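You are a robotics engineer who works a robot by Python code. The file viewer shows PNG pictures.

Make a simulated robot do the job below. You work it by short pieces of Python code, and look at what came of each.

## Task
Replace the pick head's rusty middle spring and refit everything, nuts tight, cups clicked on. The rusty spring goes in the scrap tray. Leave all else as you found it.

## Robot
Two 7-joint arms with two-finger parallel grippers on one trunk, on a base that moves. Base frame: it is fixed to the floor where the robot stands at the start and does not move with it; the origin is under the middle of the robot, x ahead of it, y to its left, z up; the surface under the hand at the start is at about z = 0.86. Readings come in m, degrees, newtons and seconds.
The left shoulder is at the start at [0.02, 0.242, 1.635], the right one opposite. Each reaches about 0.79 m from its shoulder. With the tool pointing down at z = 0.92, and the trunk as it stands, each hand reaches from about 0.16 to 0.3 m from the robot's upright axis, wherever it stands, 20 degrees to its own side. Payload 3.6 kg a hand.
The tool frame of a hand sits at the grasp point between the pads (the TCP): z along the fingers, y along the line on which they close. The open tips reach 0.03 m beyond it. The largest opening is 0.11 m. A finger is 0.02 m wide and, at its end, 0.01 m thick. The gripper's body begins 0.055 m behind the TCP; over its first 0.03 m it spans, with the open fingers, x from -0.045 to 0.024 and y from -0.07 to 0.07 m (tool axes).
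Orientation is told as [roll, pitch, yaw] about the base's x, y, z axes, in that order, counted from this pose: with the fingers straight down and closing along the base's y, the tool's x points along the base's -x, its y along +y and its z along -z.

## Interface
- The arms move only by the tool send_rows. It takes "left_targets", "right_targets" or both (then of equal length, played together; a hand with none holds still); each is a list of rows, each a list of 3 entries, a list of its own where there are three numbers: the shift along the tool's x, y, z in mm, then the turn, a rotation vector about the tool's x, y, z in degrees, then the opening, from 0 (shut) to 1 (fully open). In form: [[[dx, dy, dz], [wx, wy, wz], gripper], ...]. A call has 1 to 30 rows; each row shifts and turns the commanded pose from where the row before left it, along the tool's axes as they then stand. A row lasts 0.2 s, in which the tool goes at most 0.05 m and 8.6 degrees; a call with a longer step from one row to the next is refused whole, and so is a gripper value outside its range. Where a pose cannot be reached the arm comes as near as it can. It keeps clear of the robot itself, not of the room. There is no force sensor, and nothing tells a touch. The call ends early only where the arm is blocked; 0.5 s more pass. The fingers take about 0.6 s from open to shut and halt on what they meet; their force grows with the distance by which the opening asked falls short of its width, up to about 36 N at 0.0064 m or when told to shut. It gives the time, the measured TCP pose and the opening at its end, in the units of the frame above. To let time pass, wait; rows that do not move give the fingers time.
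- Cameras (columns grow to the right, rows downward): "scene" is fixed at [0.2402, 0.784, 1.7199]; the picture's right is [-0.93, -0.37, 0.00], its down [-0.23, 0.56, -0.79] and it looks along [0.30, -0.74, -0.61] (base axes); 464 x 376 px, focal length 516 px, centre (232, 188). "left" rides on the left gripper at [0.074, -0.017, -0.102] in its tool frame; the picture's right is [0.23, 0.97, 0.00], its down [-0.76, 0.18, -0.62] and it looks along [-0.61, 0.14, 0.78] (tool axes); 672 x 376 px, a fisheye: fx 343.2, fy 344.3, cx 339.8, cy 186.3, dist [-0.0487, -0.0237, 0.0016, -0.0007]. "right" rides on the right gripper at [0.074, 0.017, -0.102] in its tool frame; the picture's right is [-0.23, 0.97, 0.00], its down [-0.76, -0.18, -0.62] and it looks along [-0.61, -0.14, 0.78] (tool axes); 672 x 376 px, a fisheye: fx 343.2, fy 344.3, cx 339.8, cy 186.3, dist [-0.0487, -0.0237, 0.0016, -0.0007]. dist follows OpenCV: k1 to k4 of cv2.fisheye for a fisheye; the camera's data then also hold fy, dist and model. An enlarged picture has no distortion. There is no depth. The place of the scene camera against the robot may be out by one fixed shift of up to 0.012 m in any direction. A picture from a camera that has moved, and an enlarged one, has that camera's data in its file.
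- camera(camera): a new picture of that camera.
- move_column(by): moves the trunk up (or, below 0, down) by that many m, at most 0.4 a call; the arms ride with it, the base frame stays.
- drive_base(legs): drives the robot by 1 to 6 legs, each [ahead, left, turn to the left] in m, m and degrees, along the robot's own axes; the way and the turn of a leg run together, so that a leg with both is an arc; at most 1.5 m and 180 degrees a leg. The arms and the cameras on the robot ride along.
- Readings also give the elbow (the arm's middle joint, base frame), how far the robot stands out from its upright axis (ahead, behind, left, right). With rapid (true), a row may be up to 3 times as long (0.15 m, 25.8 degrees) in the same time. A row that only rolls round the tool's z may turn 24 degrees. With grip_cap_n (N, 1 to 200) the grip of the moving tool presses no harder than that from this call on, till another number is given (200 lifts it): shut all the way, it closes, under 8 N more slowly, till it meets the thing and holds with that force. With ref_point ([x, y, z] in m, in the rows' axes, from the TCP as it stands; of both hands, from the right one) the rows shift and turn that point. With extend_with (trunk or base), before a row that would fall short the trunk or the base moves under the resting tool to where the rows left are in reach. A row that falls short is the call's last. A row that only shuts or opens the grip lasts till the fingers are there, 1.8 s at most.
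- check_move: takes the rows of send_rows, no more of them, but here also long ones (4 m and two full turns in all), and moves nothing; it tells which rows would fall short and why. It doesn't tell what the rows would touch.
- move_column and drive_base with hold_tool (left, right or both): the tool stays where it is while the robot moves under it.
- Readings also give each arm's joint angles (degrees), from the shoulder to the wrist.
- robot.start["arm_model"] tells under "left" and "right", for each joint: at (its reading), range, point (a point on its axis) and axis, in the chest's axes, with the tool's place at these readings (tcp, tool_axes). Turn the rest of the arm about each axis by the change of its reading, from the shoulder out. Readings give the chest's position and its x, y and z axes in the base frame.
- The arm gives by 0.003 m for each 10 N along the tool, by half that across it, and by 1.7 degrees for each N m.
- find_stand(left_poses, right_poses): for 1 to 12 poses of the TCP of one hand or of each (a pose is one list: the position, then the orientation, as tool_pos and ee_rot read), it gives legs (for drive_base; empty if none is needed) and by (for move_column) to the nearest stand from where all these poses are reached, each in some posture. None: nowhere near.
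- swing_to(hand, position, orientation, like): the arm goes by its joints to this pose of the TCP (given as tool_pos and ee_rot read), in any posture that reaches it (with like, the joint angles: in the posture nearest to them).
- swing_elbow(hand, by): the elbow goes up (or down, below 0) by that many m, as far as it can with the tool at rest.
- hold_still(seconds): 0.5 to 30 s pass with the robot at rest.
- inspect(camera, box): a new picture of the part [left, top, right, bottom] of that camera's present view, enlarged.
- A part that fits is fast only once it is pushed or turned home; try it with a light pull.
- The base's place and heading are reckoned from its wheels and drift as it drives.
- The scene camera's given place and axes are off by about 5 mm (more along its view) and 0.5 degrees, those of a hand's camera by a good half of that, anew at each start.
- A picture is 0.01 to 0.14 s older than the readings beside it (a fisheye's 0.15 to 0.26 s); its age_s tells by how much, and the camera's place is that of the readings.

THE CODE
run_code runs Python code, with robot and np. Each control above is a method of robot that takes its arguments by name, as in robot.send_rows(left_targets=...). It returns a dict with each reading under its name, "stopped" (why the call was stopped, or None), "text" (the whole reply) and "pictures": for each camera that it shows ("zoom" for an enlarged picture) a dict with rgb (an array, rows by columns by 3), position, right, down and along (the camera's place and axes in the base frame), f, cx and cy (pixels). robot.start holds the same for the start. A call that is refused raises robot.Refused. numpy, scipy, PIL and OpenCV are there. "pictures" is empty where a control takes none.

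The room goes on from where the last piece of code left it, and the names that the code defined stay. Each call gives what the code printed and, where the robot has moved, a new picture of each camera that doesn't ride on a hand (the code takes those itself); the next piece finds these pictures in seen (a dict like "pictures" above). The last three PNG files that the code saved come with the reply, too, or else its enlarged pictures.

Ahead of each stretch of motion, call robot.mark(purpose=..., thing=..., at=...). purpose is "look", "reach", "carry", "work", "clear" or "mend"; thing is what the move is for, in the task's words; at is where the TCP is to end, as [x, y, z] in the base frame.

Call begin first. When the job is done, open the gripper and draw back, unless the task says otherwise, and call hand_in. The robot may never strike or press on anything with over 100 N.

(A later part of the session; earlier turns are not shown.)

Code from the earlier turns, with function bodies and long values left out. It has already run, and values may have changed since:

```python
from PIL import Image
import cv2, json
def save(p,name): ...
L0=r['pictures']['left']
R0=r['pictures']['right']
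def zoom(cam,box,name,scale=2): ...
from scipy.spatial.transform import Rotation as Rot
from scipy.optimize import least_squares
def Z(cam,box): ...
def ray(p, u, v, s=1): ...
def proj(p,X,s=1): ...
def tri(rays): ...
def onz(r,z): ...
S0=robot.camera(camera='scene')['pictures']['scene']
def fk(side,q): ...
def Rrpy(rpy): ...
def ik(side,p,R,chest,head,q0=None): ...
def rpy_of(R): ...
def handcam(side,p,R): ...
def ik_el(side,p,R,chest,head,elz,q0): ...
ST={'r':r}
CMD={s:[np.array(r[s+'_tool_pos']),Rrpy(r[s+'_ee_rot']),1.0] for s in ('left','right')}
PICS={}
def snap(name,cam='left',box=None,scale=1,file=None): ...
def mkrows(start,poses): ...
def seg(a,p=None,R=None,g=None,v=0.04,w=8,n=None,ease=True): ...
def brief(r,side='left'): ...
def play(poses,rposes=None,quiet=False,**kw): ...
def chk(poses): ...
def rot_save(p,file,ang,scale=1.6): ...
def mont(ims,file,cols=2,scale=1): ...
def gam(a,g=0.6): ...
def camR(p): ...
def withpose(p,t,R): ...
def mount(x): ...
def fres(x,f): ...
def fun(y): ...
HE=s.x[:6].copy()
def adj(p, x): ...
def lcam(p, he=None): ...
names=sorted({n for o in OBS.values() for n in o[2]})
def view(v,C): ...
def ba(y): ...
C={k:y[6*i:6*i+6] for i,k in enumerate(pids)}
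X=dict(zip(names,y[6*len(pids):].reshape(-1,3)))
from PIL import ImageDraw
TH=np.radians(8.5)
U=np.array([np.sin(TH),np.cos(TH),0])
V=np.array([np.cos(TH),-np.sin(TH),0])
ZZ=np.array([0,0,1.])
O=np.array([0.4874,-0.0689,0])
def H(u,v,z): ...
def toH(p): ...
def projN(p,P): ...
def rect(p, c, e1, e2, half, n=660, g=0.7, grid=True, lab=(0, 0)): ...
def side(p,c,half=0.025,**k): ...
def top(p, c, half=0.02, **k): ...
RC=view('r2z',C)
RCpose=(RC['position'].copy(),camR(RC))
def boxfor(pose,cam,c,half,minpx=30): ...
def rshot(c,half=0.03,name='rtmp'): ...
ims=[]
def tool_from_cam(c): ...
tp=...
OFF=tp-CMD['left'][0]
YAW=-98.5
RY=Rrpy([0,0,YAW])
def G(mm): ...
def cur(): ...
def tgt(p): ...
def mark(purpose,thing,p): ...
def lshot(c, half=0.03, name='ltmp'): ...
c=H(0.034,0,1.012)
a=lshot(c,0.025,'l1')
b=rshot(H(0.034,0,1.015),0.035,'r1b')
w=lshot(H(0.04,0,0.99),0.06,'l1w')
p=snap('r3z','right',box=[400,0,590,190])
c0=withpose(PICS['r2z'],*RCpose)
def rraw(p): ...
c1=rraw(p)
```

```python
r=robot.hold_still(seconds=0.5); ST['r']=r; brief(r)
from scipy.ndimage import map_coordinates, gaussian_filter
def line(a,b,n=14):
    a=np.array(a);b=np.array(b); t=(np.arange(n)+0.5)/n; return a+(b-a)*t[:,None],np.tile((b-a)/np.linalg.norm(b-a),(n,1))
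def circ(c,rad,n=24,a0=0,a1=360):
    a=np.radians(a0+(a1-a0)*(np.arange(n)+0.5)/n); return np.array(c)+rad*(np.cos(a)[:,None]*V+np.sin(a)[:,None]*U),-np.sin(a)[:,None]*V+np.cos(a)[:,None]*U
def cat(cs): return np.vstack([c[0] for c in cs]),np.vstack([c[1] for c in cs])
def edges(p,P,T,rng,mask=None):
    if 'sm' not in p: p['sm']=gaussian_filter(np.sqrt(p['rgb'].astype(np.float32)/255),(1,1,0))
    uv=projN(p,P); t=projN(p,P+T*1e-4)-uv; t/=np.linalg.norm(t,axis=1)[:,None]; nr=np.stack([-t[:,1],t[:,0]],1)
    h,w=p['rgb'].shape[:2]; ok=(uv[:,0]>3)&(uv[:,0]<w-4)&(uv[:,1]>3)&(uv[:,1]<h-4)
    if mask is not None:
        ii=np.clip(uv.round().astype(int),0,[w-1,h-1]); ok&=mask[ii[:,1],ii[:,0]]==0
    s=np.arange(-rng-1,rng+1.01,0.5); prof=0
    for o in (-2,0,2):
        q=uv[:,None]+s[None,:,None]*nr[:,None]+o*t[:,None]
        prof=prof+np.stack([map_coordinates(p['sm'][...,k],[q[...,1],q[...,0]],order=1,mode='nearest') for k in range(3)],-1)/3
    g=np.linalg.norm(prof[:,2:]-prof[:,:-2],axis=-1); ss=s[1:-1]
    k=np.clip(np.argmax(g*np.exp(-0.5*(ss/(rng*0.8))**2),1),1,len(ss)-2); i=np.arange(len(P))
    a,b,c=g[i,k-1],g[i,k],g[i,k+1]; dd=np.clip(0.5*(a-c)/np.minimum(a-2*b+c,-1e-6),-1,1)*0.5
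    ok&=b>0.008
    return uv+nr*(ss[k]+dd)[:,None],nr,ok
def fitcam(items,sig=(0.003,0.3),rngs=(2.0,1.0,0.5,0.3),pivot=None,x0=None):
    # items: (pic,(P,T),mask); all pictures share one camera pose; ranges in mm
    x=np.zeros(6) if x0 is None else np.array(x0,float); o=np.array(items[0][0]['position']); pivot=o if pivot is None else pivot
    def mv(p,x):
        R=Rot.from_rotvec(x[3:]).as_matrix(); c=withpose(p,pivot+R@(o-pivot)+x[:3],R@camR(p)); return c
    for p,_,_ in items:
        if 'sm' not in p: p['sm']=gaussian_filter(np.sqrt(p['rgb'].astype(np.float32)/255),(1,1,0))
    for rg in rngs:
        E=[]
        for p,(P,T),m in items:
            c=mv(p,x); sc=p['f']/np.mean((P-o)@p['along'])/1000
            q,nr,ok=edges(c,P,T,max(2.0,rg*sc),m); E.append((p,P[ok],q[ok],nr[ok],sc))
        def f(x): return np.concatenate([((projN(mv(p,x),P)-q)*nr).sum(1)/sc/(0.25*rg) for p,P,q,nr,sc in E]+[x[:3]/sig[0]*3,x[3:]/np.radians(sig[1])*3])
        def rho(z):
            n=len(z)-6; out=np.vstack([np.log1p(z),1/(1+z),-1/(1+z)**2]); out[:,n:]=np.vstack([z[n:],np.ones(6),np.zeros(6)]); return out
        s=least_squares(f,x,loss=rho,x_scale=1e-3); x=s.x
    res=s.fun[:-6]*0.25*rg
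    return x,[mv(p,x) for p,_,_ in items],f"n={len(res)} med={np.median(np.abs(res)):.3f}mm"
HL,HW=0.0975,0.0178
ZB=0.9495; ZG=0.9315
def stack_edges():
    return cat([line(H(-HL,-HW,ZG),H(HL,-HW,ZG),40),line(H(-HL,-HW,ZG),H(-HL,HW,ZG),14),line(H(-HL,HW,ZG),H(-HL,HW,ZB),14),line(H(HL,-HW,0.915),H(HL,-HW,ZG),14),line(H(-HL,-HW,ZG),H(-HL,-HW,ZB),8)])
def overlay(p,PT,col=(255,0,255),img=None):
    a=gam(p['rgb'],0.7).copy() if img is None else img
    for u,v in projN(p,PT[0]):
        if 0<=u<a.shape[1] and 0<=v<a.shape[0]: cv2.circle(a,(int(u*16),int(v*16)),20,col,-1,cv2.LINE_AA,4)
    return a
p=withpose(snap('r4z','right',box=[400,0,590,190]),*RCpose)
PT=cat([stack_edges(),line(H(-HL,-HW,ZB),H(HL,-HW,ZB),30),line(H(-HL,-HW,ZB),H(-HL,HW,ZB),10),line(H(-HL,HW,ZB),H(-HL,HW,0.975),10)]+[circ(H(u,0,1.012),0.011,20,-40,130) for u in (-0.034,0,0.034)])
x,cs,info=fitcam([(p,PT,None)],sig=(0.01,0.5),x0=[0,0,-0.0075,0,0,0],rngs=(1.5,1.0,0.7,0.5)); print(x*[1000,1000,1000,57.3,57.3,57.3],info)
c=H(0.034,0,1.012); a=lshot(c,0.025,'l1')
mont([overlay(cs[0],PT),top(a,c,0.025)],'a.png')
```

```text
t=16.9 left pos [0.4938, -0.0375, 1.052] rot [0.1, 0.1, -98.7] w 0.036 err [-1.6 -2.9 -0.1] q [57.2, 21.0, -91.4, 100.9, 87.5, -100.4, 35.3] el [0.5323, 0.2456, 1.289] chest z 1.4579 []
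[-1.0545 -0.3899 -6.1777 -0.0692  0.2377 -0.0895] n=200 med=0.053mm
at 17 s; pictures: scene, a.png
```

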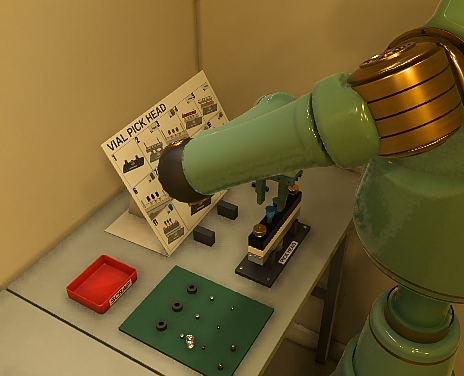

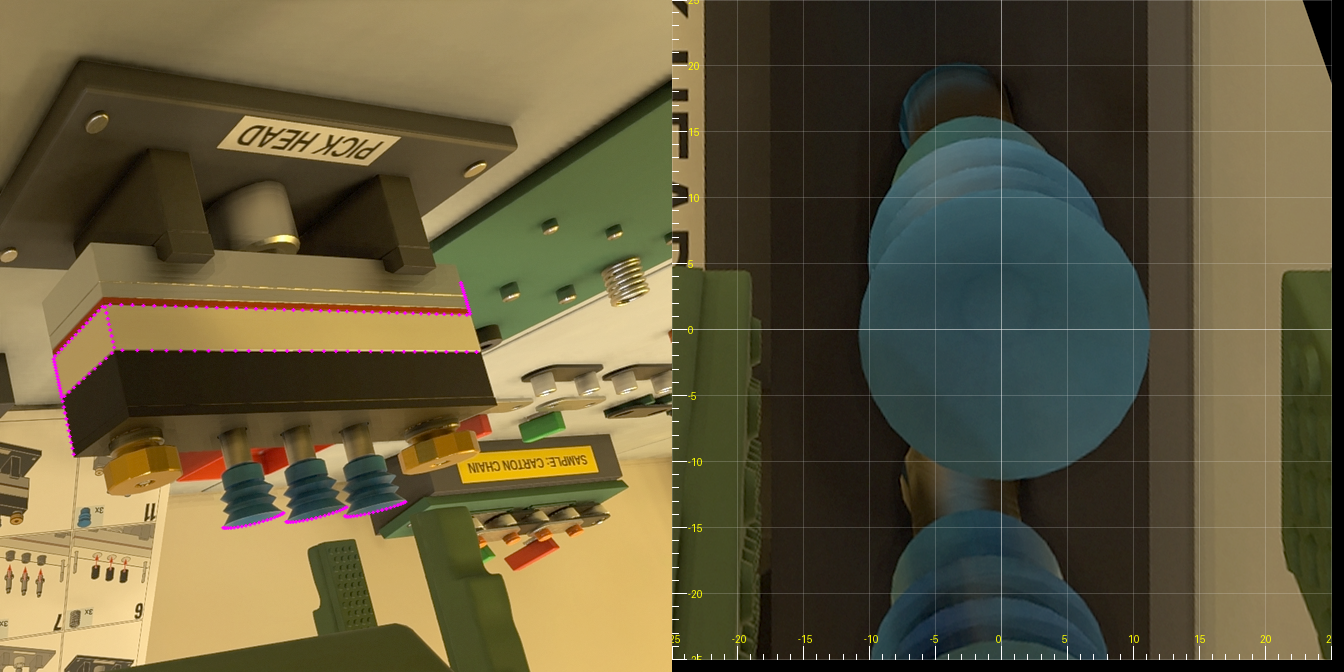

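```python
RCpose=(cs[0]['position'].copy(),camR(cs[0])); PICS['r4z']=cs[0]
def fingermask(p,tp,tR,w,extra=None):
    m=np.zeros(p['rgb'].shape[:2],np.uint8); hulls=[]
    for s in (-1,1):
        hulls.append([[x,s*(w/2+y),z] for x in(-0.011,0.011) for y in(-0.001,0.0115) for z in(0.031,0.0)])
        hulls.append([[x,s*(w/2+y),z] for x in(-0.012,0.012) for y in(-0.001,0.019) for z in(0.006,-0.056)])
    hulls.append([[x,y,z] for x in(-0.045,0.025) for y in(-0.07,0.07) for z in(-0.053,-0.06)])
    if extra is not None: hulls+=extra
    for h in hulls:
        P=tp+np.array(h)@tR.T
        if ((P-p['position'])@p['along']).min()<0.003: continue
        cv2.fillConvexPoly(m,cv2.convexHull(np.clip(projN(p,P),-2e4,2e4).astype(np.int32)),1)
    return m
def finger_edges(tp,tR,w):
    cs=[]
    for s in(-1,1):
        y=s*(w/2+0.0005); f=lambda x,z: tp+tR@np.array([x,y,z])
        cs+=[line(f(-0.01,0.03),f(0.01,0.03),10),line(f(-0.01,0.03),f(-0.01,0.0),12),line(f(0.01,0.03),f(0.01,0.0),12)]
    return cat(cs)
def cover_top(z=0.975,du=0,dv=0): return cat([line(H(-HL+du,s*HW+dv,z),H(HL+du,s*HW+dv,z),50) for s in(-1,1)]+[line(H(s*HL+du,-HW+dv,z),H(s*HL+du,HW+dv,z),12) for s in (-1,1)])
w=lshot(H(0.04,0,0.99),0.06,'l1w')
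PT=cat([cover_top(),circ(H(0.034,0,1.012),0.011,24,140,400),circ(H(0,0,1.012),0.011,16,160,380),circ(H(-0.034,0,1.012),0.011,16,160,380),circ(H(0.082,0,0.994),0.002,16),circ(H(0.0978,0.034,0.8735),0.004,12)])
tp0=cur()[0]+OFF; m=fingermask(w,tp0,cur()[1],0.036)
x,cs,info=fitcam([(w,PT,m)],sig=(0.002,0.15),pivot=tp0,rngs=(1.2,0.8,0.5,0.4)); print(x*[1000,1000,1000,57.3,57.3,57.3],info)
tp,tR=tool_from_cam(cs[0]); print(toH(tp)*1000,rpy_of(tR))
b=rshot(H(0.034,0,1.02),0.035,'r1b')
mont([overlay(cs[0],PT),overlay(b,finger_edges(tp,tR,0.036)),top(cs[0],H(0.09,0.03,0.8725),0.025),top(cs[0],H(0.02,-0.03,0.8725),0.04)],'a.png')
```

```text
[-0.0285 -0.4798 -1.2043 -0.0283 -0.0308 -0.1599] n=162 med=0.101mm
[  33.5213    0.0427 1050.7957] [  0.0347  -0.0234 -98.6599]
at 17 s; pictures: a.png
```

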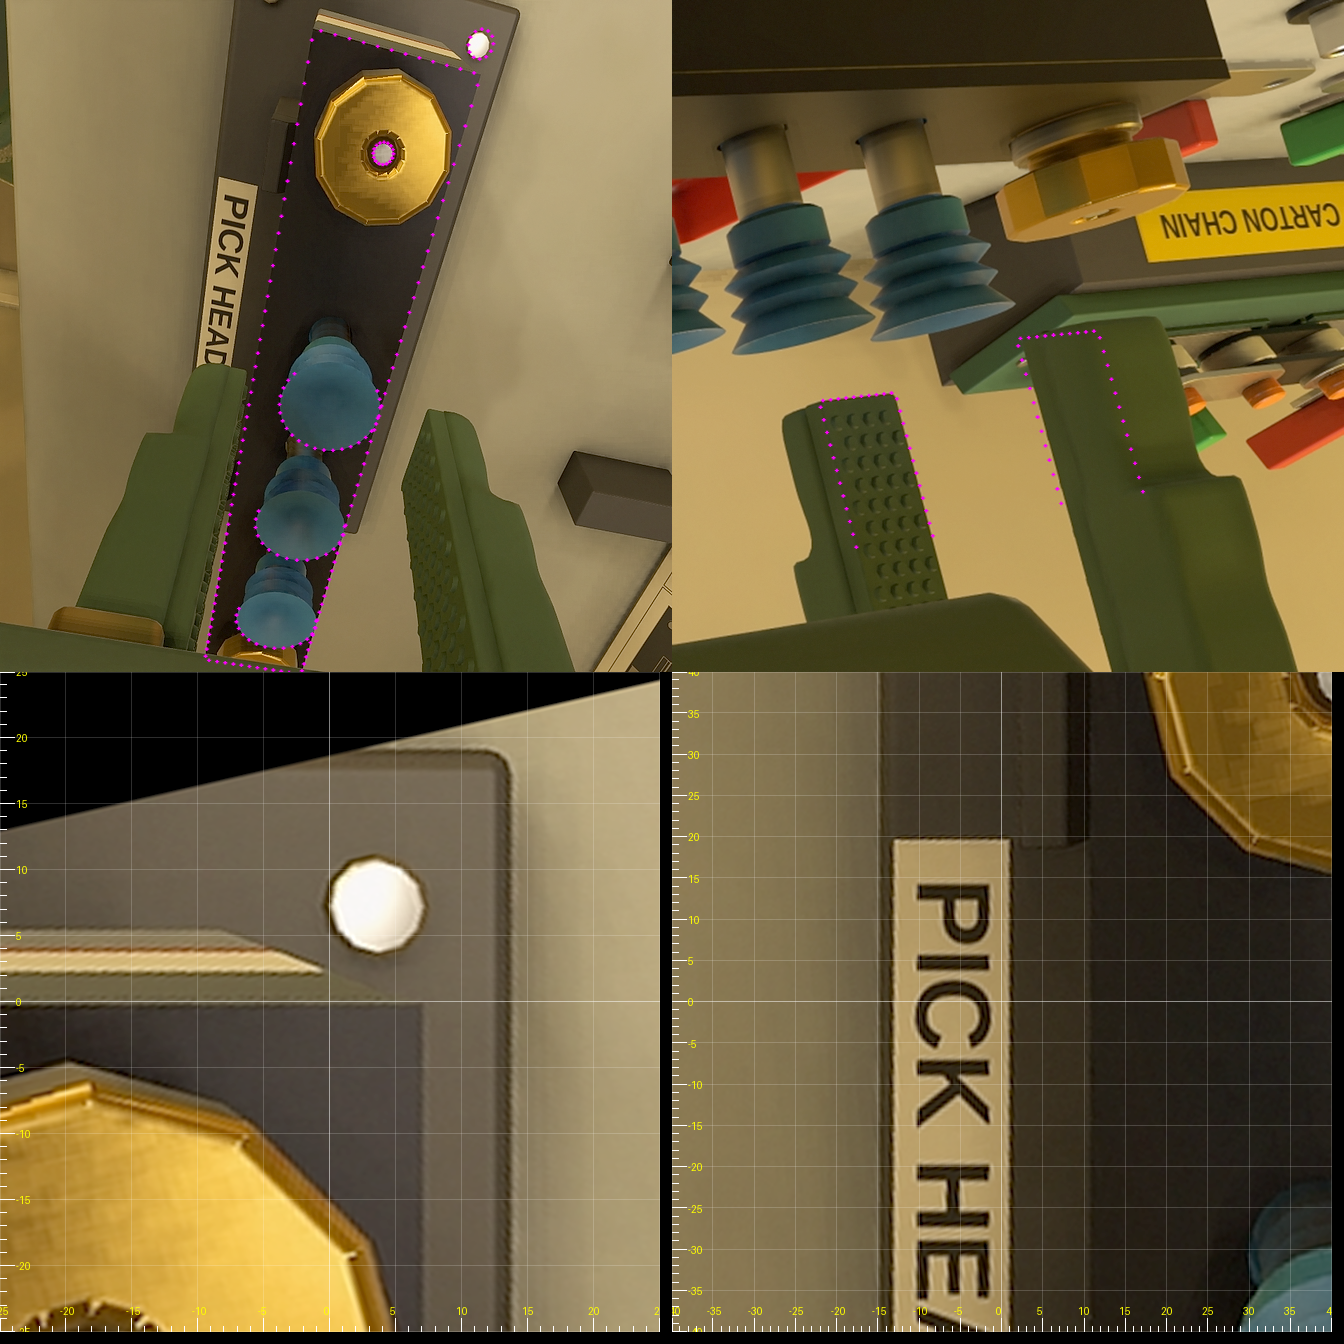

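```python
OFF=tp-cur()[0]; print(OFF*1000)
ZP=0.8725
def plate_edges(): return cat([line(H(-0.105,s*0.044,ZP-0.001),H(0.105,s*0.044,ZP-0.001),40) for s in (-1,1)]+[line(H(-0.0397,-0.029,ZP),H(0.0397,-0.029,ZP),20),line(H(0.0397,-0.043,ZP),H(0.0397,-0.029,ZP),8),line(H(-0.0397,-0.043,ZP),H(-0.0397,-0.029,ZP),8)])
def still(a,n=2): return [a]*n
def then(P,**k): return P+seg(P[-1] if P else cur(),**k)
def grip(g=0.0,cap=None,n=1):
    a=[cur()[0],cur()[1],g]; kw={} if cap is None else dict(grip_cap_n=cap)
    return play([a]*n,**kw)
def rreg():
    global RCpose
    p=withpose(snap('rreg','right',box=[405,15,585,110]),*RCpose)
    x,cs,info=fitcam([(p,stack_edges(),None)],sig=(0.0005,0.1),rngs=(1.2,0.7,0.5))
    RCpose=(cs[0]['position'].copy(),camR(cs[0])); d=np.cross(x[3:],H(0,0,0.95)-RCpose[0])+x[:3]; print('right cam shift',(d*1000).round(2),info)
play(then([],p=tgt(H(0.034,0,1.026)),v=0.012)+[[tgt(H(0.034,0,1.026)),RY,G(36)]])
grip(0.0,cap=25,n=3)
rreg()
c=H(0.034,0,1.012); a=lshot(c,0.025,'l2'); b=rshot(H(0.034,0,1.0),0.03)
mont([top(a,c,0.025),side(b,H(0.034,0,1.0),0.03)],'a.png')
```

```text
[-3.0194 -1.1592 -1.3186]
t=17.8 left pos [0.4932, -0.0373, 1.0262] rot [0.1, 0.2, -98.7] w 0.036 err [-2.2 -3.2 -1.1] q [54.5, 20.2, -91.8, 97.4, 83.7, -97.4, 32.2] el [0.528, 0.2447, 1.2802] chest z 1.4579 ["left joints allow a turn about the tool's z of: [200.0, -140.0]"]
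t=19.4 left pos [0.4929, -0.0374, 1.0266] rot [0.0, 0.1, -98.5] w 0.0195 err [-2.5 -3.3 -0.7] q [54.6, 20.1, -91.8, 97.3, 83.9, -97.5, 32.5] el [0.528, 0.2447, 1.2802] chest z 1.4579 ["left joints allow a turn about the tool's z of: [200.0, -140.0]"]
right cam shift [-0.17 -0.01 -0.03] n=90 med=0.055mm
at 19 s; pictures: scene, a.png
```

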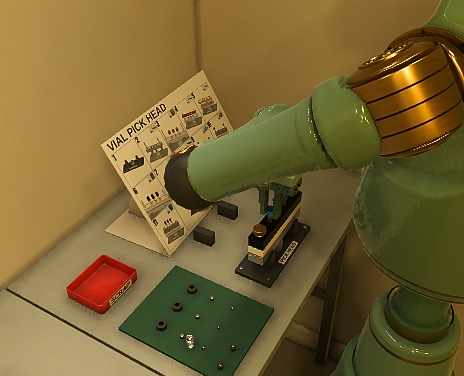

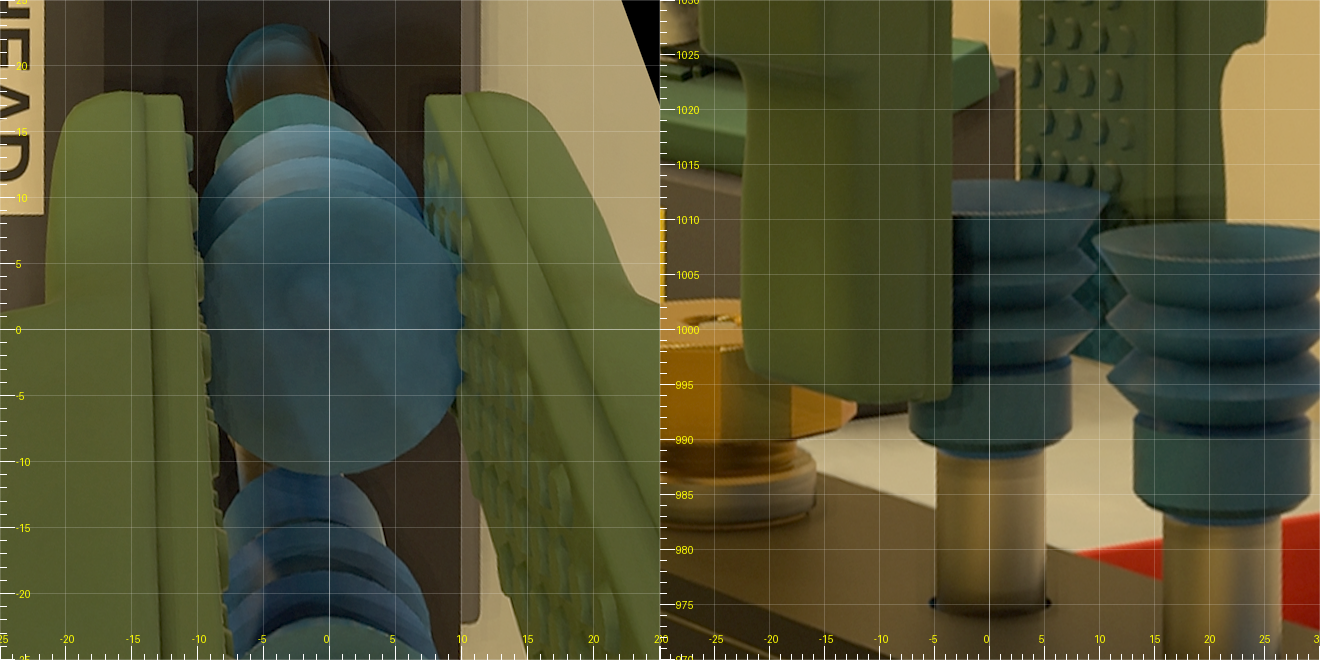

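```python
mark('work','left cup (pull off)',H(0.034,0,1.06))
P=then([],p=tgt(H(0.034,0,1.038)),n=4,ease=False); P=then(P,p=tgt(H(0.034,0,1.06)),n=2); play(P+still(P[-1]))
rreg()
a=lshot(H(0.034,0,1.03),0.035,'l3'); b=rshot(H(0.034,0,1.01),0.04)
mont([top(a,H(0.034,0,1.046),0.025),side(b,H(0.034,0,1.01),0.04)],'a.png')
```

```text
t=21.1 left pos [0.4942, -0.0358, 1.06] rot [0.0, 0.1, -98.5] w 0.0195 err [-1.2 -1.7 -1.3] q [58.4, 21.3, -91.4, 102.2, 89.1, -101.5, 36.7] el [0.5346, 0.2482, 1.2989] chest z 1.4579 ["left joints allow a turn about the tool's z of: [210.0, -130.0]"]
right cam shift [ 0.03 -0.07  0.08] n=90 med=0.055mm
at 21 s; pictures: scene, a.png
```

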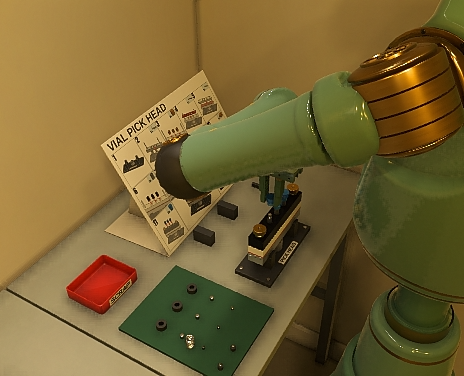

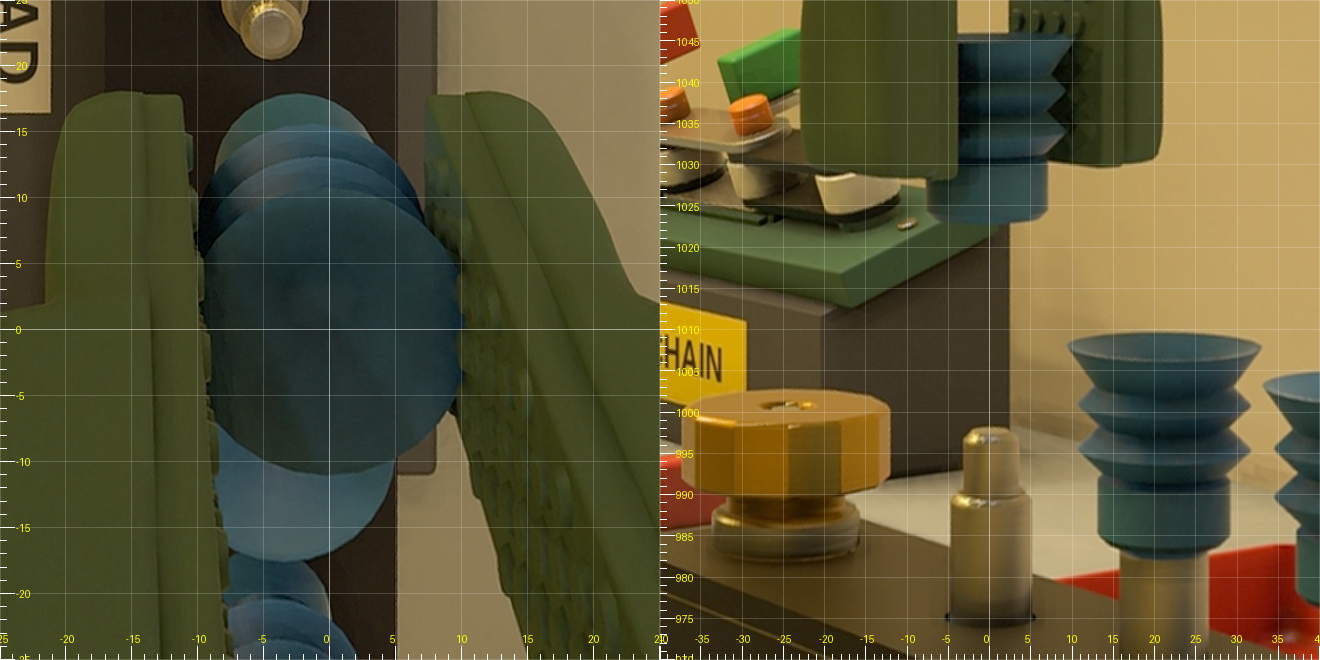

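```python
def path(pts,R=None,g=None,v=0.042,rad=0.03,gspan=(0,1),start=None,n=None):
    a=cur() if start is None else start; W=[a[0]]+[np.array(p) for p in pts]; D=[W[0]]
    for i in range(1,len(W)-1):
        d0=W[i-1]-W[i]; d1=W[i+1]-W[i]; l0=np.linalg.norm(d0); l1=np.linalg.norm(d1)
        if l0<1e-6 or l1<1e-6: continue
        A=W[i]+d0/l0*min(rad,l0*(1 if i==1 else 0.5)); B=W[i]+d1/l1*min(rad,l1*(0.8 if i==len(W)-2 else 0.5))
        D+=[(1-t)**2*A+2*t*(1-t)*W[i]+t*t*B for t in np.linspace(0,1,9)]
    D=np.array(D+[W[-1]]); S=np.r_[0,np.cumsum(np.linalg.norm(np.diff(D,axis=0),axis=1)+1e-9)]
    R=a[1] if R is None else R; g=a[2] if g is None else g; rv=Rot.from_matrix(a[1].T@R).as_rotvec()
    if n is None: n=int(max(2,np.ceil(1.42*S[-1]/v),np.ceil(1.42*np.degrees(np.linalg.norm(rv))/8.3)))
    out=[]
    for i in range(1,n+1):
        s=i/n; s=0.2*s+0.8*(3*s*s-2*s**3)
        out.append([np.array([np.interp(s*S[-1],S,D[:,k]) for k in range(3)]),a[1]@Rot.from_rotvec(rv*s).as_matrix(),a[2]+(g-a[2])*np.clip((s-gspan[0])/(gspan[1]-gspan[0]),0,1)])
    return out
OFFH=OFF.copy()
ZM=0.866
PIN={'s1':(0.2047,-0.0054),'s2':(0.2597,-0.0054),'s3':(0.3146,-0.0054)}
mark('carry','left cup to its pin on the mat',H(*PIN['s1'],ZM+0.0365))
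P=path([tgt(H(0.15,-0.003,1.062)),tgt(H(*PIN['s1'],1.0)),tgt(H(*PIN['s1'],0.925))]); play(P+still(P[-1]))
w=lshot(H(0.225,0.0,0.87),0.07,'m1w'); a=lshot(H(*PIN['s1'],0.875),0.025,'m1')
mont([gam(w['rgb'],0.7),top(a,H(*PIN['s1'],0.8725),0.025),top(w,H(0.235,0.0,0.8725),0.065),gam(snap('m1f')['rgb'],0.7)],'a.png')
```

```text
t=23.9 left pos [0.5151, 0.1345, 0.926] rot [0.1, 0.1, -98.5] w 0.0195 err [-0.2 -1.  -0.3] q [40.9, 43.0, -92.4, 97.8, 65.2, -73.5, 10.1] el [0.4859, 0.3772, 1.2681] chest z 1.4579 ["left joints allow a turn about the tool's z of: [200.0, -170.0]"]
at 24 s; pictures: scene, a.png
```

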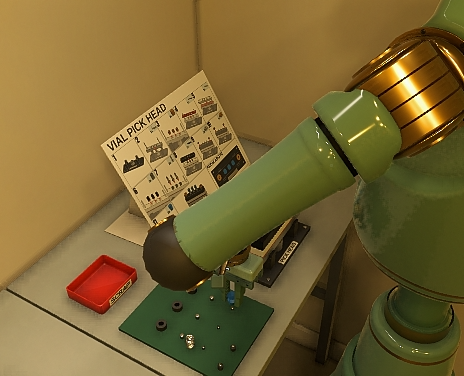

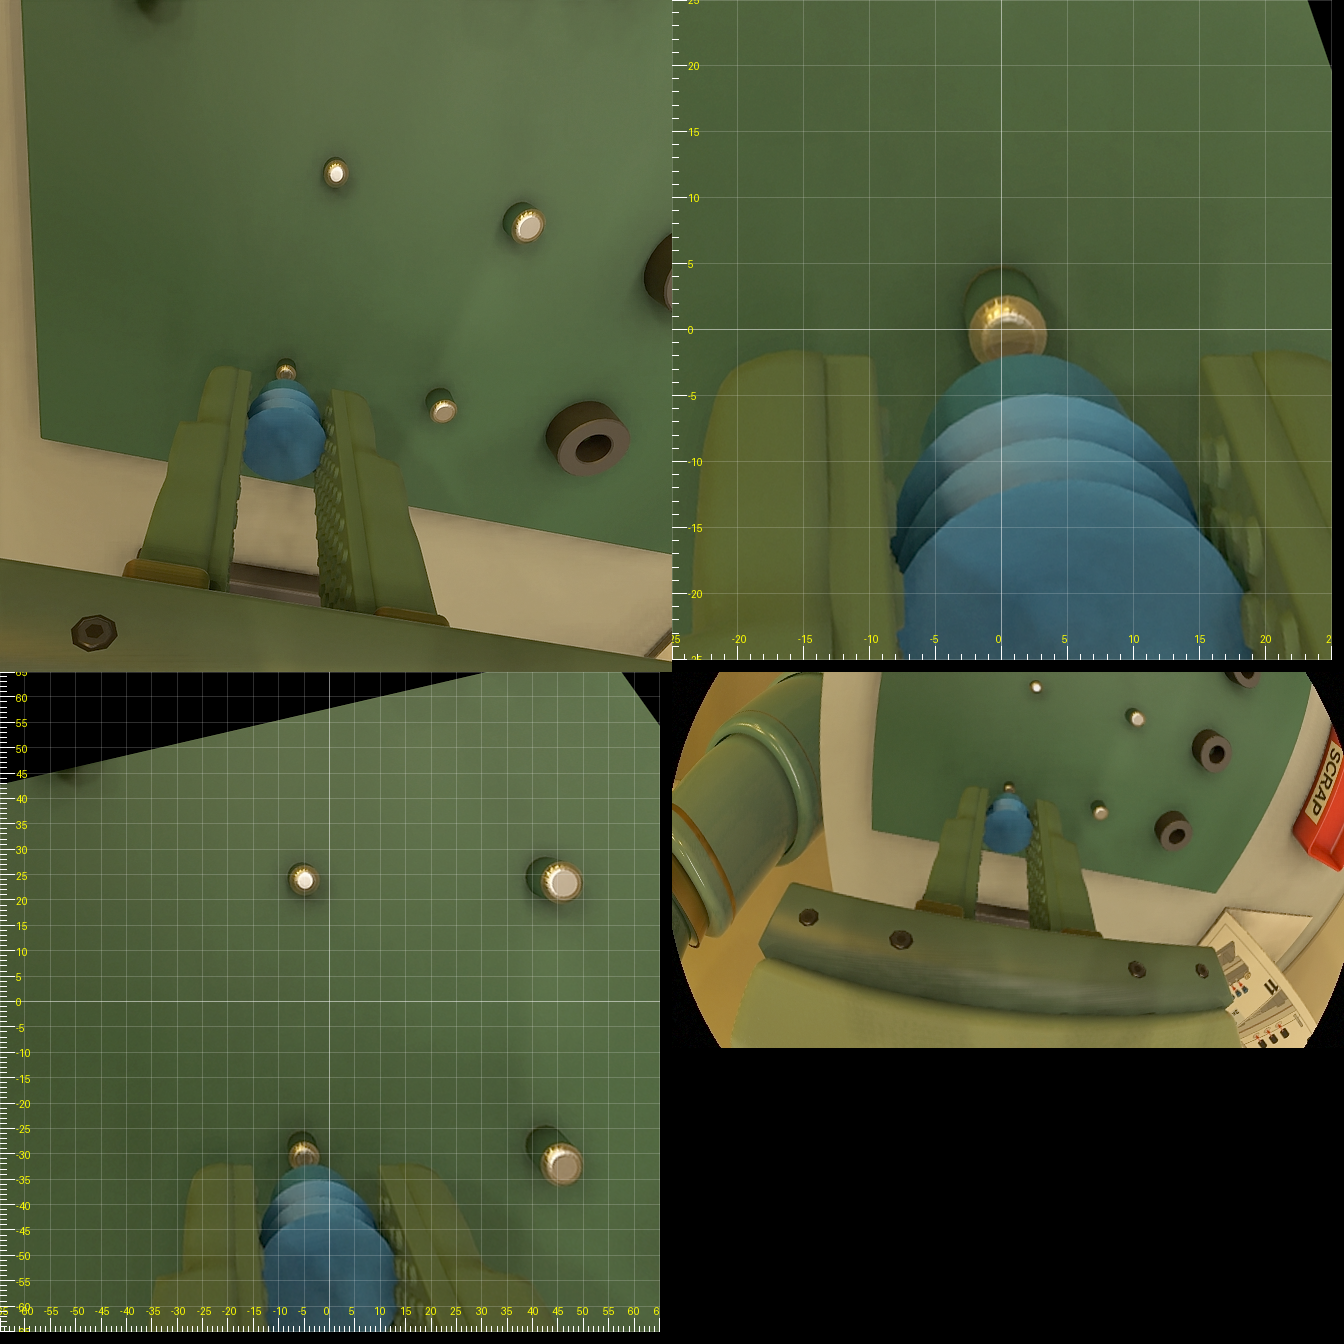

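```python
def fitcirc(p,c,rad,rngs=(1.0,0.5,0.3),a0=0,a1=360,mask=None,fixr=False,n=48):
    # horizontal circle at the height of c: returns centre and radius
    x=np.array([0,0,rad])
    for rg in rngs:
        mk=lambda x: circ(np.array(c)+x[0]*U+x[1]*V,x[2],n,a0,a1)
        P,T=mk(x); sc=p['f']/np.mean((P-p['position'])@p['along'])/1000
        q,nr,ok=edges(p,P,T,max(2,rg*sc),mask)
        f=lambda x: np.r_[(((projN(p,mk(x)[0])-q)*nr).sum(1)/sc/(0.25*rg))[ok],(x[2]-rad)*(1e6 if fixr else 1)]
        s=least_squares(f,x,loss='soft_l1' if fixr else 'cauchy',x_scale=1e-3); x=s.x
    return np.array(c)+x[0]*U+x[1]*V,x[2],float(np.median(np.abs(s.fun[:-1]))*0.25*rg),int(ok.sum())
def pc(res,tag=''): print(tag,(toH(res[0])*1000).round(2),'r',round(res[1]*1000,2),'med',round(res[2],3),res[3])
w=PICS['m1w']
for nm,c,rad in [('s2',H(0.2590,-0.005,0.8725),0.0017),('b1',H(0.2047,0.045,0.8754),0.0028),('b2',H(0.259,0.045,0.8754),0.0028),('ring1 in',H(0.2047,0.0945,0.8793),0.0053),('ring1 out',H(0.2047,0.0945,0.8793),0.0115)]:
    pc(fitcirc(w,c,rad,rngs=(0.8,0.5,0.3)),nm)
mont([top(w,H(0.2047,0.094,0.8793),0.02),top(w,H(0.16,-0.08,0.866),0.02),top(w,H(0.2047,0.0445,0.8754),0.012),top(w,H(0.2597,-0.0054,0.8725),0.012)],'a.png',scale=0.75)
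```

```text
s2 [259.08  -5.14 872.5 ] r 1.69 med 0.079 48
b1 [204.07  44.84 875.4 ] r 3.2 med 0.05 48
b2 [258.9   44.45 875.4 ] r 2.8 med 0.078 48
ring1 in [204.56  93.67 879.3 ] r 5.27 med 0.014 48
ring1 out [204.64  93.71 879.3 ] r 10.78 med 0.025 48
at 24 s; pictures: a.png
```

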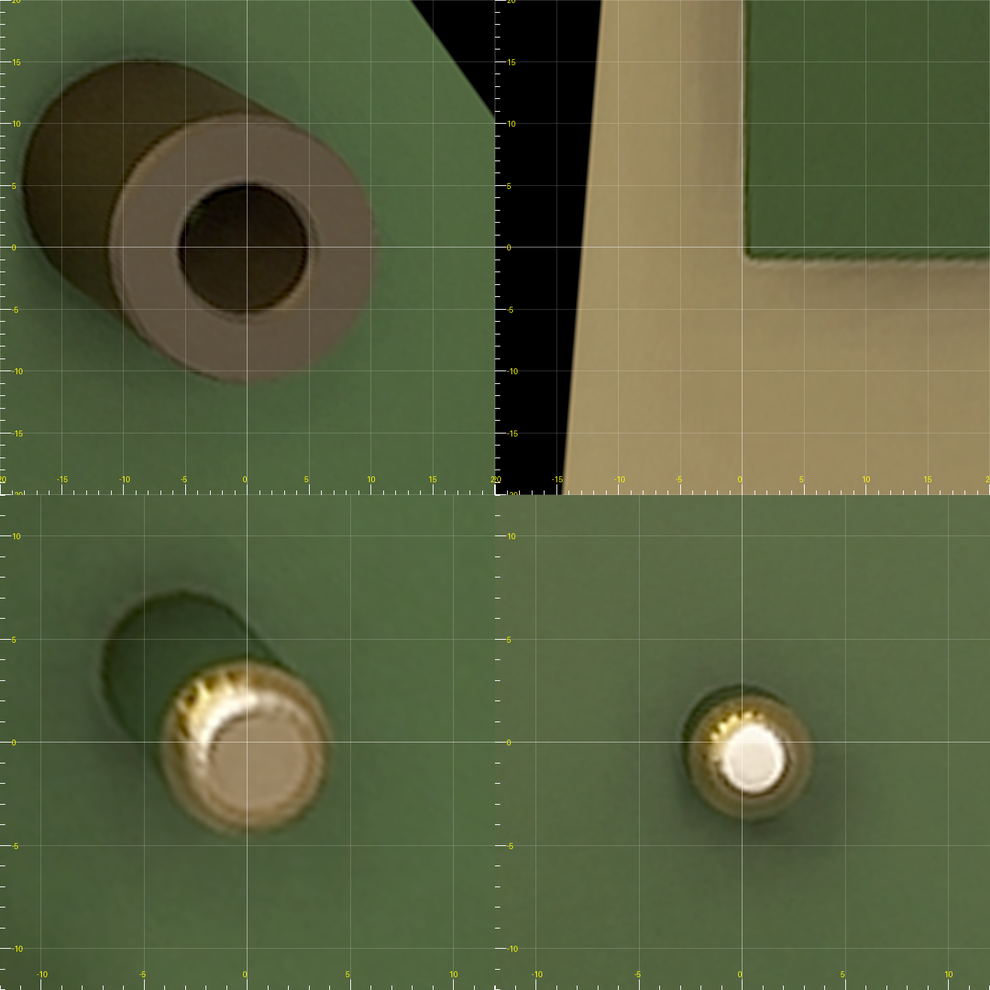

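```python
US=(0.2047,0.2597,0.3146)
MATF={}
for i,u in enumerate(US):
    MATF[f's{i+1}']=circ(H(u,-0.0054,0.8725),0.0017,16); MATF[f'b{i+1}']=circ(H(u,0.0444,0.8754),0.00265,16)
    MATF[f'ring{i+1}']=cat([circ(H(u,0.094,0.8793),0.0053,12),circ(H(u,0.094,0.8793),0.0109,14,-130,40)])
MATF['post1']=circ(H(0.2877,-0.0554,0.8783),0.0016,16); MATF['post2']=circ(H(0.3347,-0.0554,0.8783),0.0016,16)
def heldhull(r,z0,z1): return [[[r*np.cos(a),r*np.sin(a),z] for a in np.arange(0,6.28,0.5) for z in (z0,z1)]]
def locate(PT,shots,extra=None,rngs=(1.5,0.9,0.5,0.35),sig=(0.002,0.12),show=None,upd=True):
    global OFF,LAST
    tp0=cur()[0]+OFF; wd=ST['r']['left_gripper_width']; items=[]
    for k,(c,h) in enumerate(shots):
        p=lshot(c,h,f'loc{k}'); items.append((p,PT,fingermask(p,tp0,cur()[1],wd,extra)))
    x,cs,info=fitcam(items,sig=sig,pivot=tp0,rngs=rngs)
    tp,tR=tool_from_cam(cs[0]); d=tp-tp0
    print('tool at',(toH(tp)*1000).round(2),'rpy',rpy_of(tR).round(2),'shift uvz',(np.array([d@U,d@V,d[2]])*1000).round(2),info,'OFF',((tp-cur()[0])*1000).round(1))
    if upd: OFF=tp-cur()[0]
    LAST=dict(tp=tp,tR=tR,pose=(cs[0]['position'],camR(cs[0])),pics=cs)
    return cs
def lzoom(c,half,name='lz'):
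    p=withpose(snap(name,'left',box=boxfor(LAST['pose'],'left',c,half*1.15)),*LAST['pose']); PICS[name]=p; return p
def inhand(dz,rad,a0=0,a1=360,dx=0,**k):
    c=LAST['tp']+LAST['tR']@[dx,0,dz]; p=lzoom(c,rad*1.8)
    res=fitcirc(p,c,rad,a0=a0,a1=a1,**k); d=res[0]-c+LAST['tR']@[dx,0,0]
    print('in hand: du,dv',round(d@U*1000,2),round(d@V*1000,2),'r',round(res[1]*1000,2),'med',round(res[2],3),res[3]); return np.array([d[0],d[1],0]),p,res
PT=cat(list(MATF.values()))
cs=locate(PT,[(H(0.23,0.02,0.872),0.04),(H(0.23,0.08,0.875),0.04)],heldhull(0.0115,0.013,0.037))
d,p,res=inhand(0.014,0.011,215,325,fixr=True)
mont([overlay(cs[0],PT),overlay(cs[1],PT),overlay(p,circ(res[0],res[1],40))],'a.png',cols=3,scale=0.7)
```

```text
tool at [205.65  -6.11 926.24] rpy [  0.     0.02 -98.55] shift uvz [ 0.95 -0.71  1.24] n=153 med=0.087mm OFF [-3.6 -0.1 -0.1]
in hand: du,dv -0.08 -0.11 r 11.0 med 0.027 48
at 24 s; pictures: a.png
```

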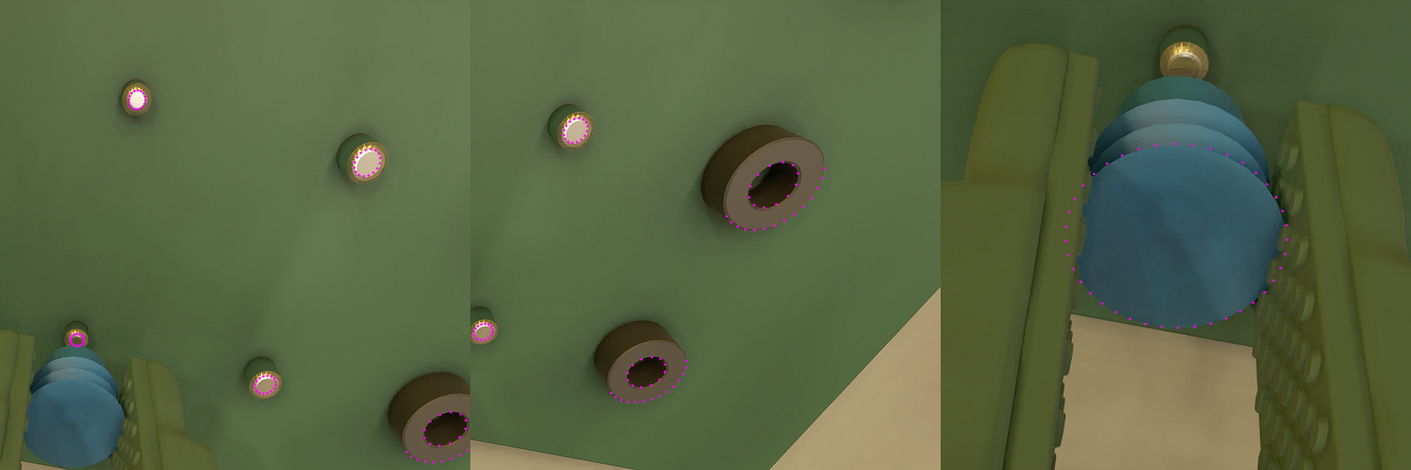

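```python
ZM=0.8663
def down(p,z_slow,n1=None,n2=None,g=None,settle=1):
    q=np.array(p); q[2]=z_slow
    P=seg(cur(),tgt(q),v=0.02,n=n1,g=g,ease=False); P=then(P,p=tgt(p),v=0.005,n=n2,ease=False); return play(P+still(P[-1],settle))
down(H(*PIN['s1'],ZM+0.0365),0.912,n1=2,n2=2,settle=2)
cs=locate(PT,[(H(0.23,0.02,0.872),0.04),(H(0.23,0.08,0.875),0.04)],heldhull(0.0115,0.013,0.037),upd=False)
d,p,res=inhand(0.014,0.011,215,325,fixr=True)
mont([overlay(p,circ(res[0],res[1],40))],'a.png',cols=1)
```

```text
t=25.2 left pos [0.5148, 0.1341, 0.9047] rot [0.1, 0.1, -98.6] w 0.0195 err [-1.1 -0.4  1.8] q [39.3, 40.6, -92.5, 92.8, 63.6, -70.4, 7.8] el [0.4799, 0.3676, 1.2556] chest z 1.4585 ["left joints allow a turn about the tool's z of: [200.0, -210.0]"]
tool at [204.31  -6.1  904.73] rpy [ -0.01   0.05 -98.54] shift uvz [-0.39 -0.7   1.93] n=156 med=0.066mm OFF [-4.3 -0.4  1.9]
in hand: du,dv 0.1 -0.16 r 11.0 med 0.014 48
at 25 s; pictures: scene, a.png
```

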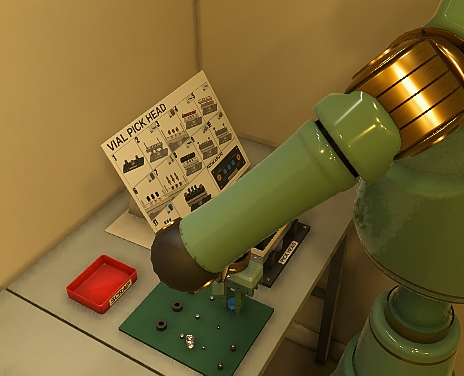

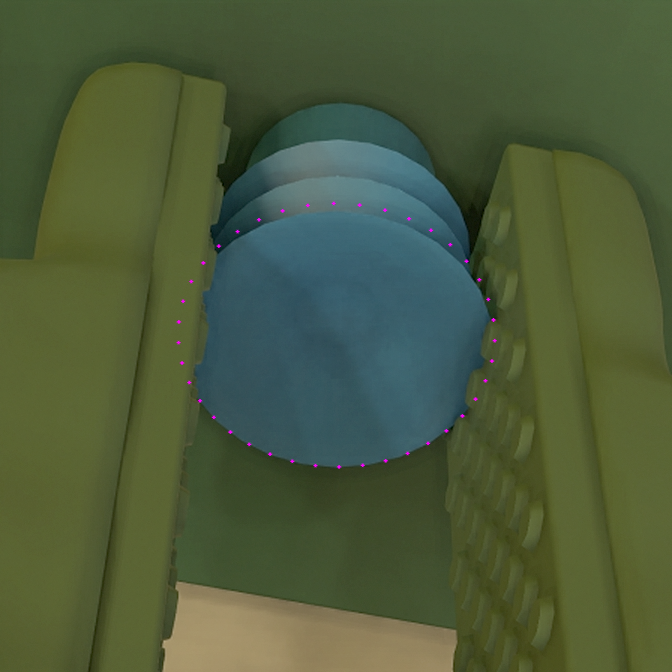

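```python
OFFM=OFF.copy(); PARK={'cupL':toH(LAST['tp'])}
def release(mm,thing,up):
    mark('clear',thing,cur()[0]+OFF+[0,0,up])
    grip(G(mm)); 
def hfeat(cups=(),nuts=True,cover=True):
    cs=[plate_edges()]
    if cover: cs.append(cover_top())
    for u in cups: cs.append(circ(H(u,0,1.012),0.0108,24,160,380))
    for u in (-0.082,0.082): cs.append(circ(H(u,0,0.994),0.0019,16))
    return cat(cs)
def go(pts,off,settle=2,**k):
    # intermediate and last points in the model frame; off is the offset that holds at the goal
    global OFF
    first=pts[0]-OFF; OFF=off.copy(); P=path([first]+[tgt(p) for p in pts[1:]],**k); return play(P+still(P[-1],settle))
def here(z): p=cur()[0]+OFF; p[2]=z; return p
release(34,'left cup',0.05)
mark('reach','middle cup',H(0,0,1.026))
go([here(0.99),H(0.12,0,1.066),H(0,0,1.066),H(0,0,1.052)],OFFH,g=G(36))
PT=hfeat(cups=(0,-0.034)); cs=locate(PT,[(H(0.005,0,0.98),0.06)])
mont([overlay(cs[0],PT)],'a.png',cols=1)
```

```text
t=25.8 left pos [0.5155, 0.1329, 0.9023] rot [0.0, 0.1, -98.6] w 0.0349 err [-0.4 -1.6 -0.6] q [39.1, 40.4, -92.5, 92.3, 63.4, -70.0, 7.6] el [0.4814, 0.3697, 1.2551] chest z 1.458 ["left joints allow a turn about the tool's z of: [200.0, -210.0]"]
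t=28.8 left pos [0.4887, -0.0691, 1.0531] rot [0.3, 0.0, -98.6] w 0.0357 err [-1.7 -1.4 -0.2] q [57.4, 15.1, -90.8, 95.6, 88.1, -101.3, 36.1] el [0.5312, 0.2132, 1.2906] chest z 1.4581 ["left joints allow a turn about the tool's z of: [200.0, -130.0]"]
tool at [  -0.45   -0.2  1052.39] rpy [  0.19  -0.09 -98.4 ] shift uvz [-0.45 -0.2   0.39] n=226 med=0.039mm OFF [-3.3 -1.6 -0.9]
at 29 s; pictures: scene, a.png
```

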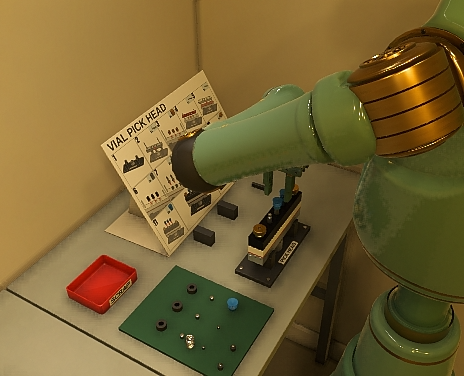

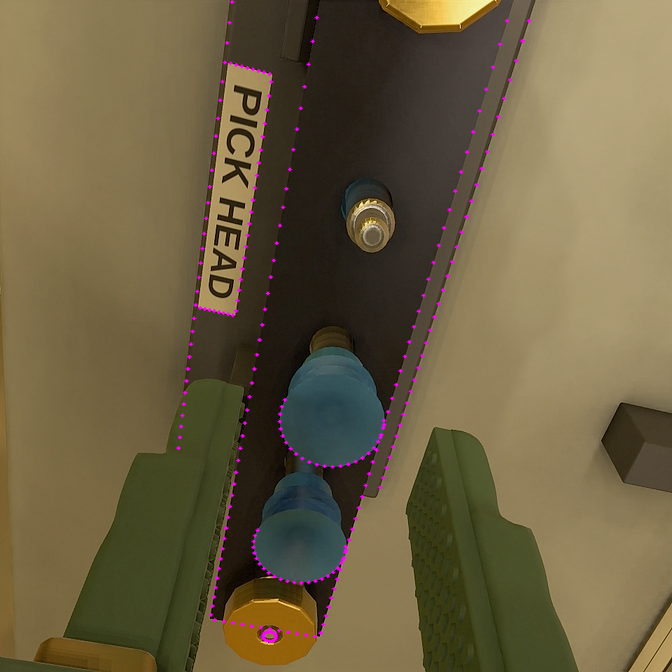

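```python
OFFH=OFF.copy()
def take_cup(u,name,dest):
    mark('reach',name,H(u,0,1.026))
    P=then([],p=tgt(H(u,0,1.026)),v=0.012); play(P,quiet=True)
    r=grip(0.0,cap=25); assert 0.017<r['left_gripper_width']<0.023
    mark('work',name+' (pull off)',H(u,0,1.06))
    P=then([],p=tgt(H(u,0,1.038)),n=3,ease=False); play(P,quiet=True)
    mark('carry',name+' to the mat',H(*dest,0.9045))
    go([here(1.066),H(0.14,-0.003,1.066),H(*dest,1.0),H(*dest,0.925)],OFFM,rad=0.02)
take_cup(0,'middle cup',PIN['s2'])
PTM=cat([MATF[k] for k in MATF if k!='s1'])
cs=locate(PTM,[(H(0.285,0.02,0.872),0.04),(H(0.25,0.08,0.875),0.05),(H(0.30,-0.05,0.875),0.03)],heldhull(0.0115,0.013,0.037))
d,p,res=inhand(0.014,0.0108,215,325,fixr=True)
mont([overlay(cs[0],PTM),overlay(cs[1],PTM),overlay(p,circ(res[0],res[1],40))],'a.png',cols=3,scale=0.7)
```

```text
t=31.4 left pos [0.4891, -0.0683, 1.028] rot [0.2, 0.0, -98.6] w 0.0195 err [-1.6 -1.   1.1] q [54.6, 14.3, -91.2, 91.9, 84.2, -98.0, 32.7] el [0.5209, 0.2143, 1.2776] chest z 1.4581 ["left joints allow a turn about the tool's z of: [200.0, -140.0]"]
t=35.4 left pos [0.5238, 0.185, 0.9235] rot [0.2, 0.0, -98.6] w 0.0194 err [-0.2 -3.9 -1.6] q [37.9, 50.7, -90.0, 99.6, 63.9, -68.5, 3.2] el [0.4725, 0.4166, 1.282] chest z 1.4575 ["left joints allow a turn about the tool's z of: [200.0, -180.0]"]
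tool at [258.97  -5.75 924.56] rpy [  0.01  -0.06 -98.48] shift uvz [-0.73 -0.35 -0.44] n=179 med=0.069mm OFF [-4.  -0.8 -0.5]
in hand: du,dv -0.01 -0.24 r 10.8 med 0.012 48
at 35 s; pictures: scene, a.png
```

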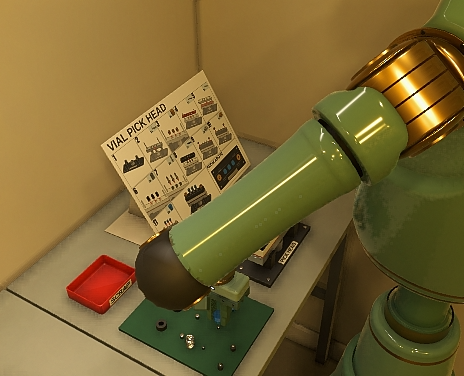

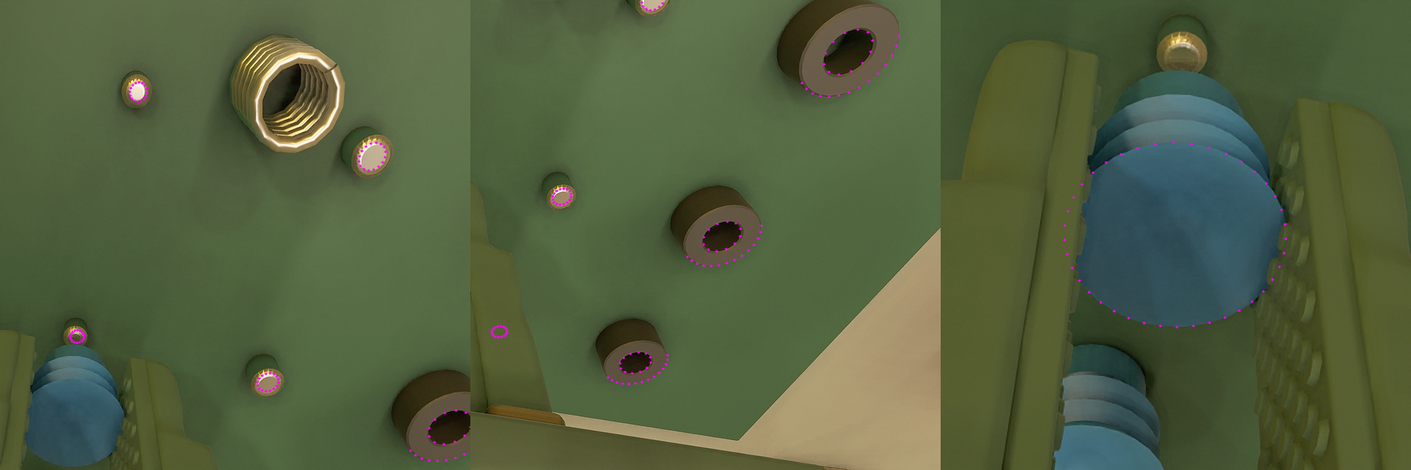

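```python
OFFM=OFF.copy()
PICS['springA']=lzoom(H(0.3219,0.0205,0.882),0.02)
down(H(*PIN['s2'],0.9035)-d,0.912,n1=2,n2=2,settle=2)
cs=locate(PTM,[(H(0.285,0.02,0.872),0.04),(H(0.25,0.08,0.875),0.05),(H(0.30,-0.05,0.875),0.03)],heldhull(0.0115,0.013,0.037),upd=False)
assert LAST['tp'][2]<0.906
PARK['cupM']=toH(LAST['tp'])
release(34,'middle cup',0.05)
mark('reach','right cup',H(-0.034,0,1.026))
go([here(0.99),H(0.13,0,1.066),H(-0.034,0,1.066),H(-0.034,0,1.052)],OFFH,g=G(36))
PT=hfeat(cups=(-0.034,)); cs=locate(PT,[(H(-0.025,0,0.98),0.06)])
mont([overlay(cs[0],PT)],'a.png',cols=1)
```

```text
t=36.7 left pos [0.525, 0.188, 0.9044] rot [0.3, 0.0, -98.6] w 0.0194 err [ 0.3 -1.5  0.4] q [36.5, 48.7, -90.1, 95.2, 62.3, -65.5, 1.2] el [0.4708, 0.4086, 1.2733] chest z 1.4575 ["left joints allow a turn about the tool's z of: [190.0, -180.0]"]
tool at [259.62  -5.34 905.48] rpy [ -0.    -0.02 -98.41] shift uvz [-0.08 -0.18  1.98] n=174 med=0.065mm OFF [-4.2 -0.8  1.5]
t=37.3 left pos [0.5242, 0.1883, 0.9027] rot [0.3, 0.0, -98.6] w 0.0342 err [-0.5 -1.2 -1.3] q [36.4, 48.6, -90.1, 94.9, 62.3, -65.3, 1.0] el [0.4705, 0.4117, 1.2708] chest z 1.4575 ["left joints allow a turn about the tool's z of: [190.0, -180.0]"]
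t=40.6 left pos [0.4844, -0.1019, 1.0524] rot [0.3, 0.0, -98.5] w 0.0359 err [-1.3 -0.9 -0.5] q [57.7, 9.1, -90.4, 89.2, 88.6, -101.6, 35.7] el [0.5213, 0.1807, 1.288] chest z 1.457 ["left joints allow a turn about the tool's z of: [200.0, -130.0]"]
tool at [ -33.32    0.23 1051.15] rpy [  0.14   0.06 -98.34] shift uvz [ 0.68  0.23 -0.85] n=179 med=0.046mm OFF [-3.  -0.9 -1.8]
at 41 s; pictures: scene, a.png
```

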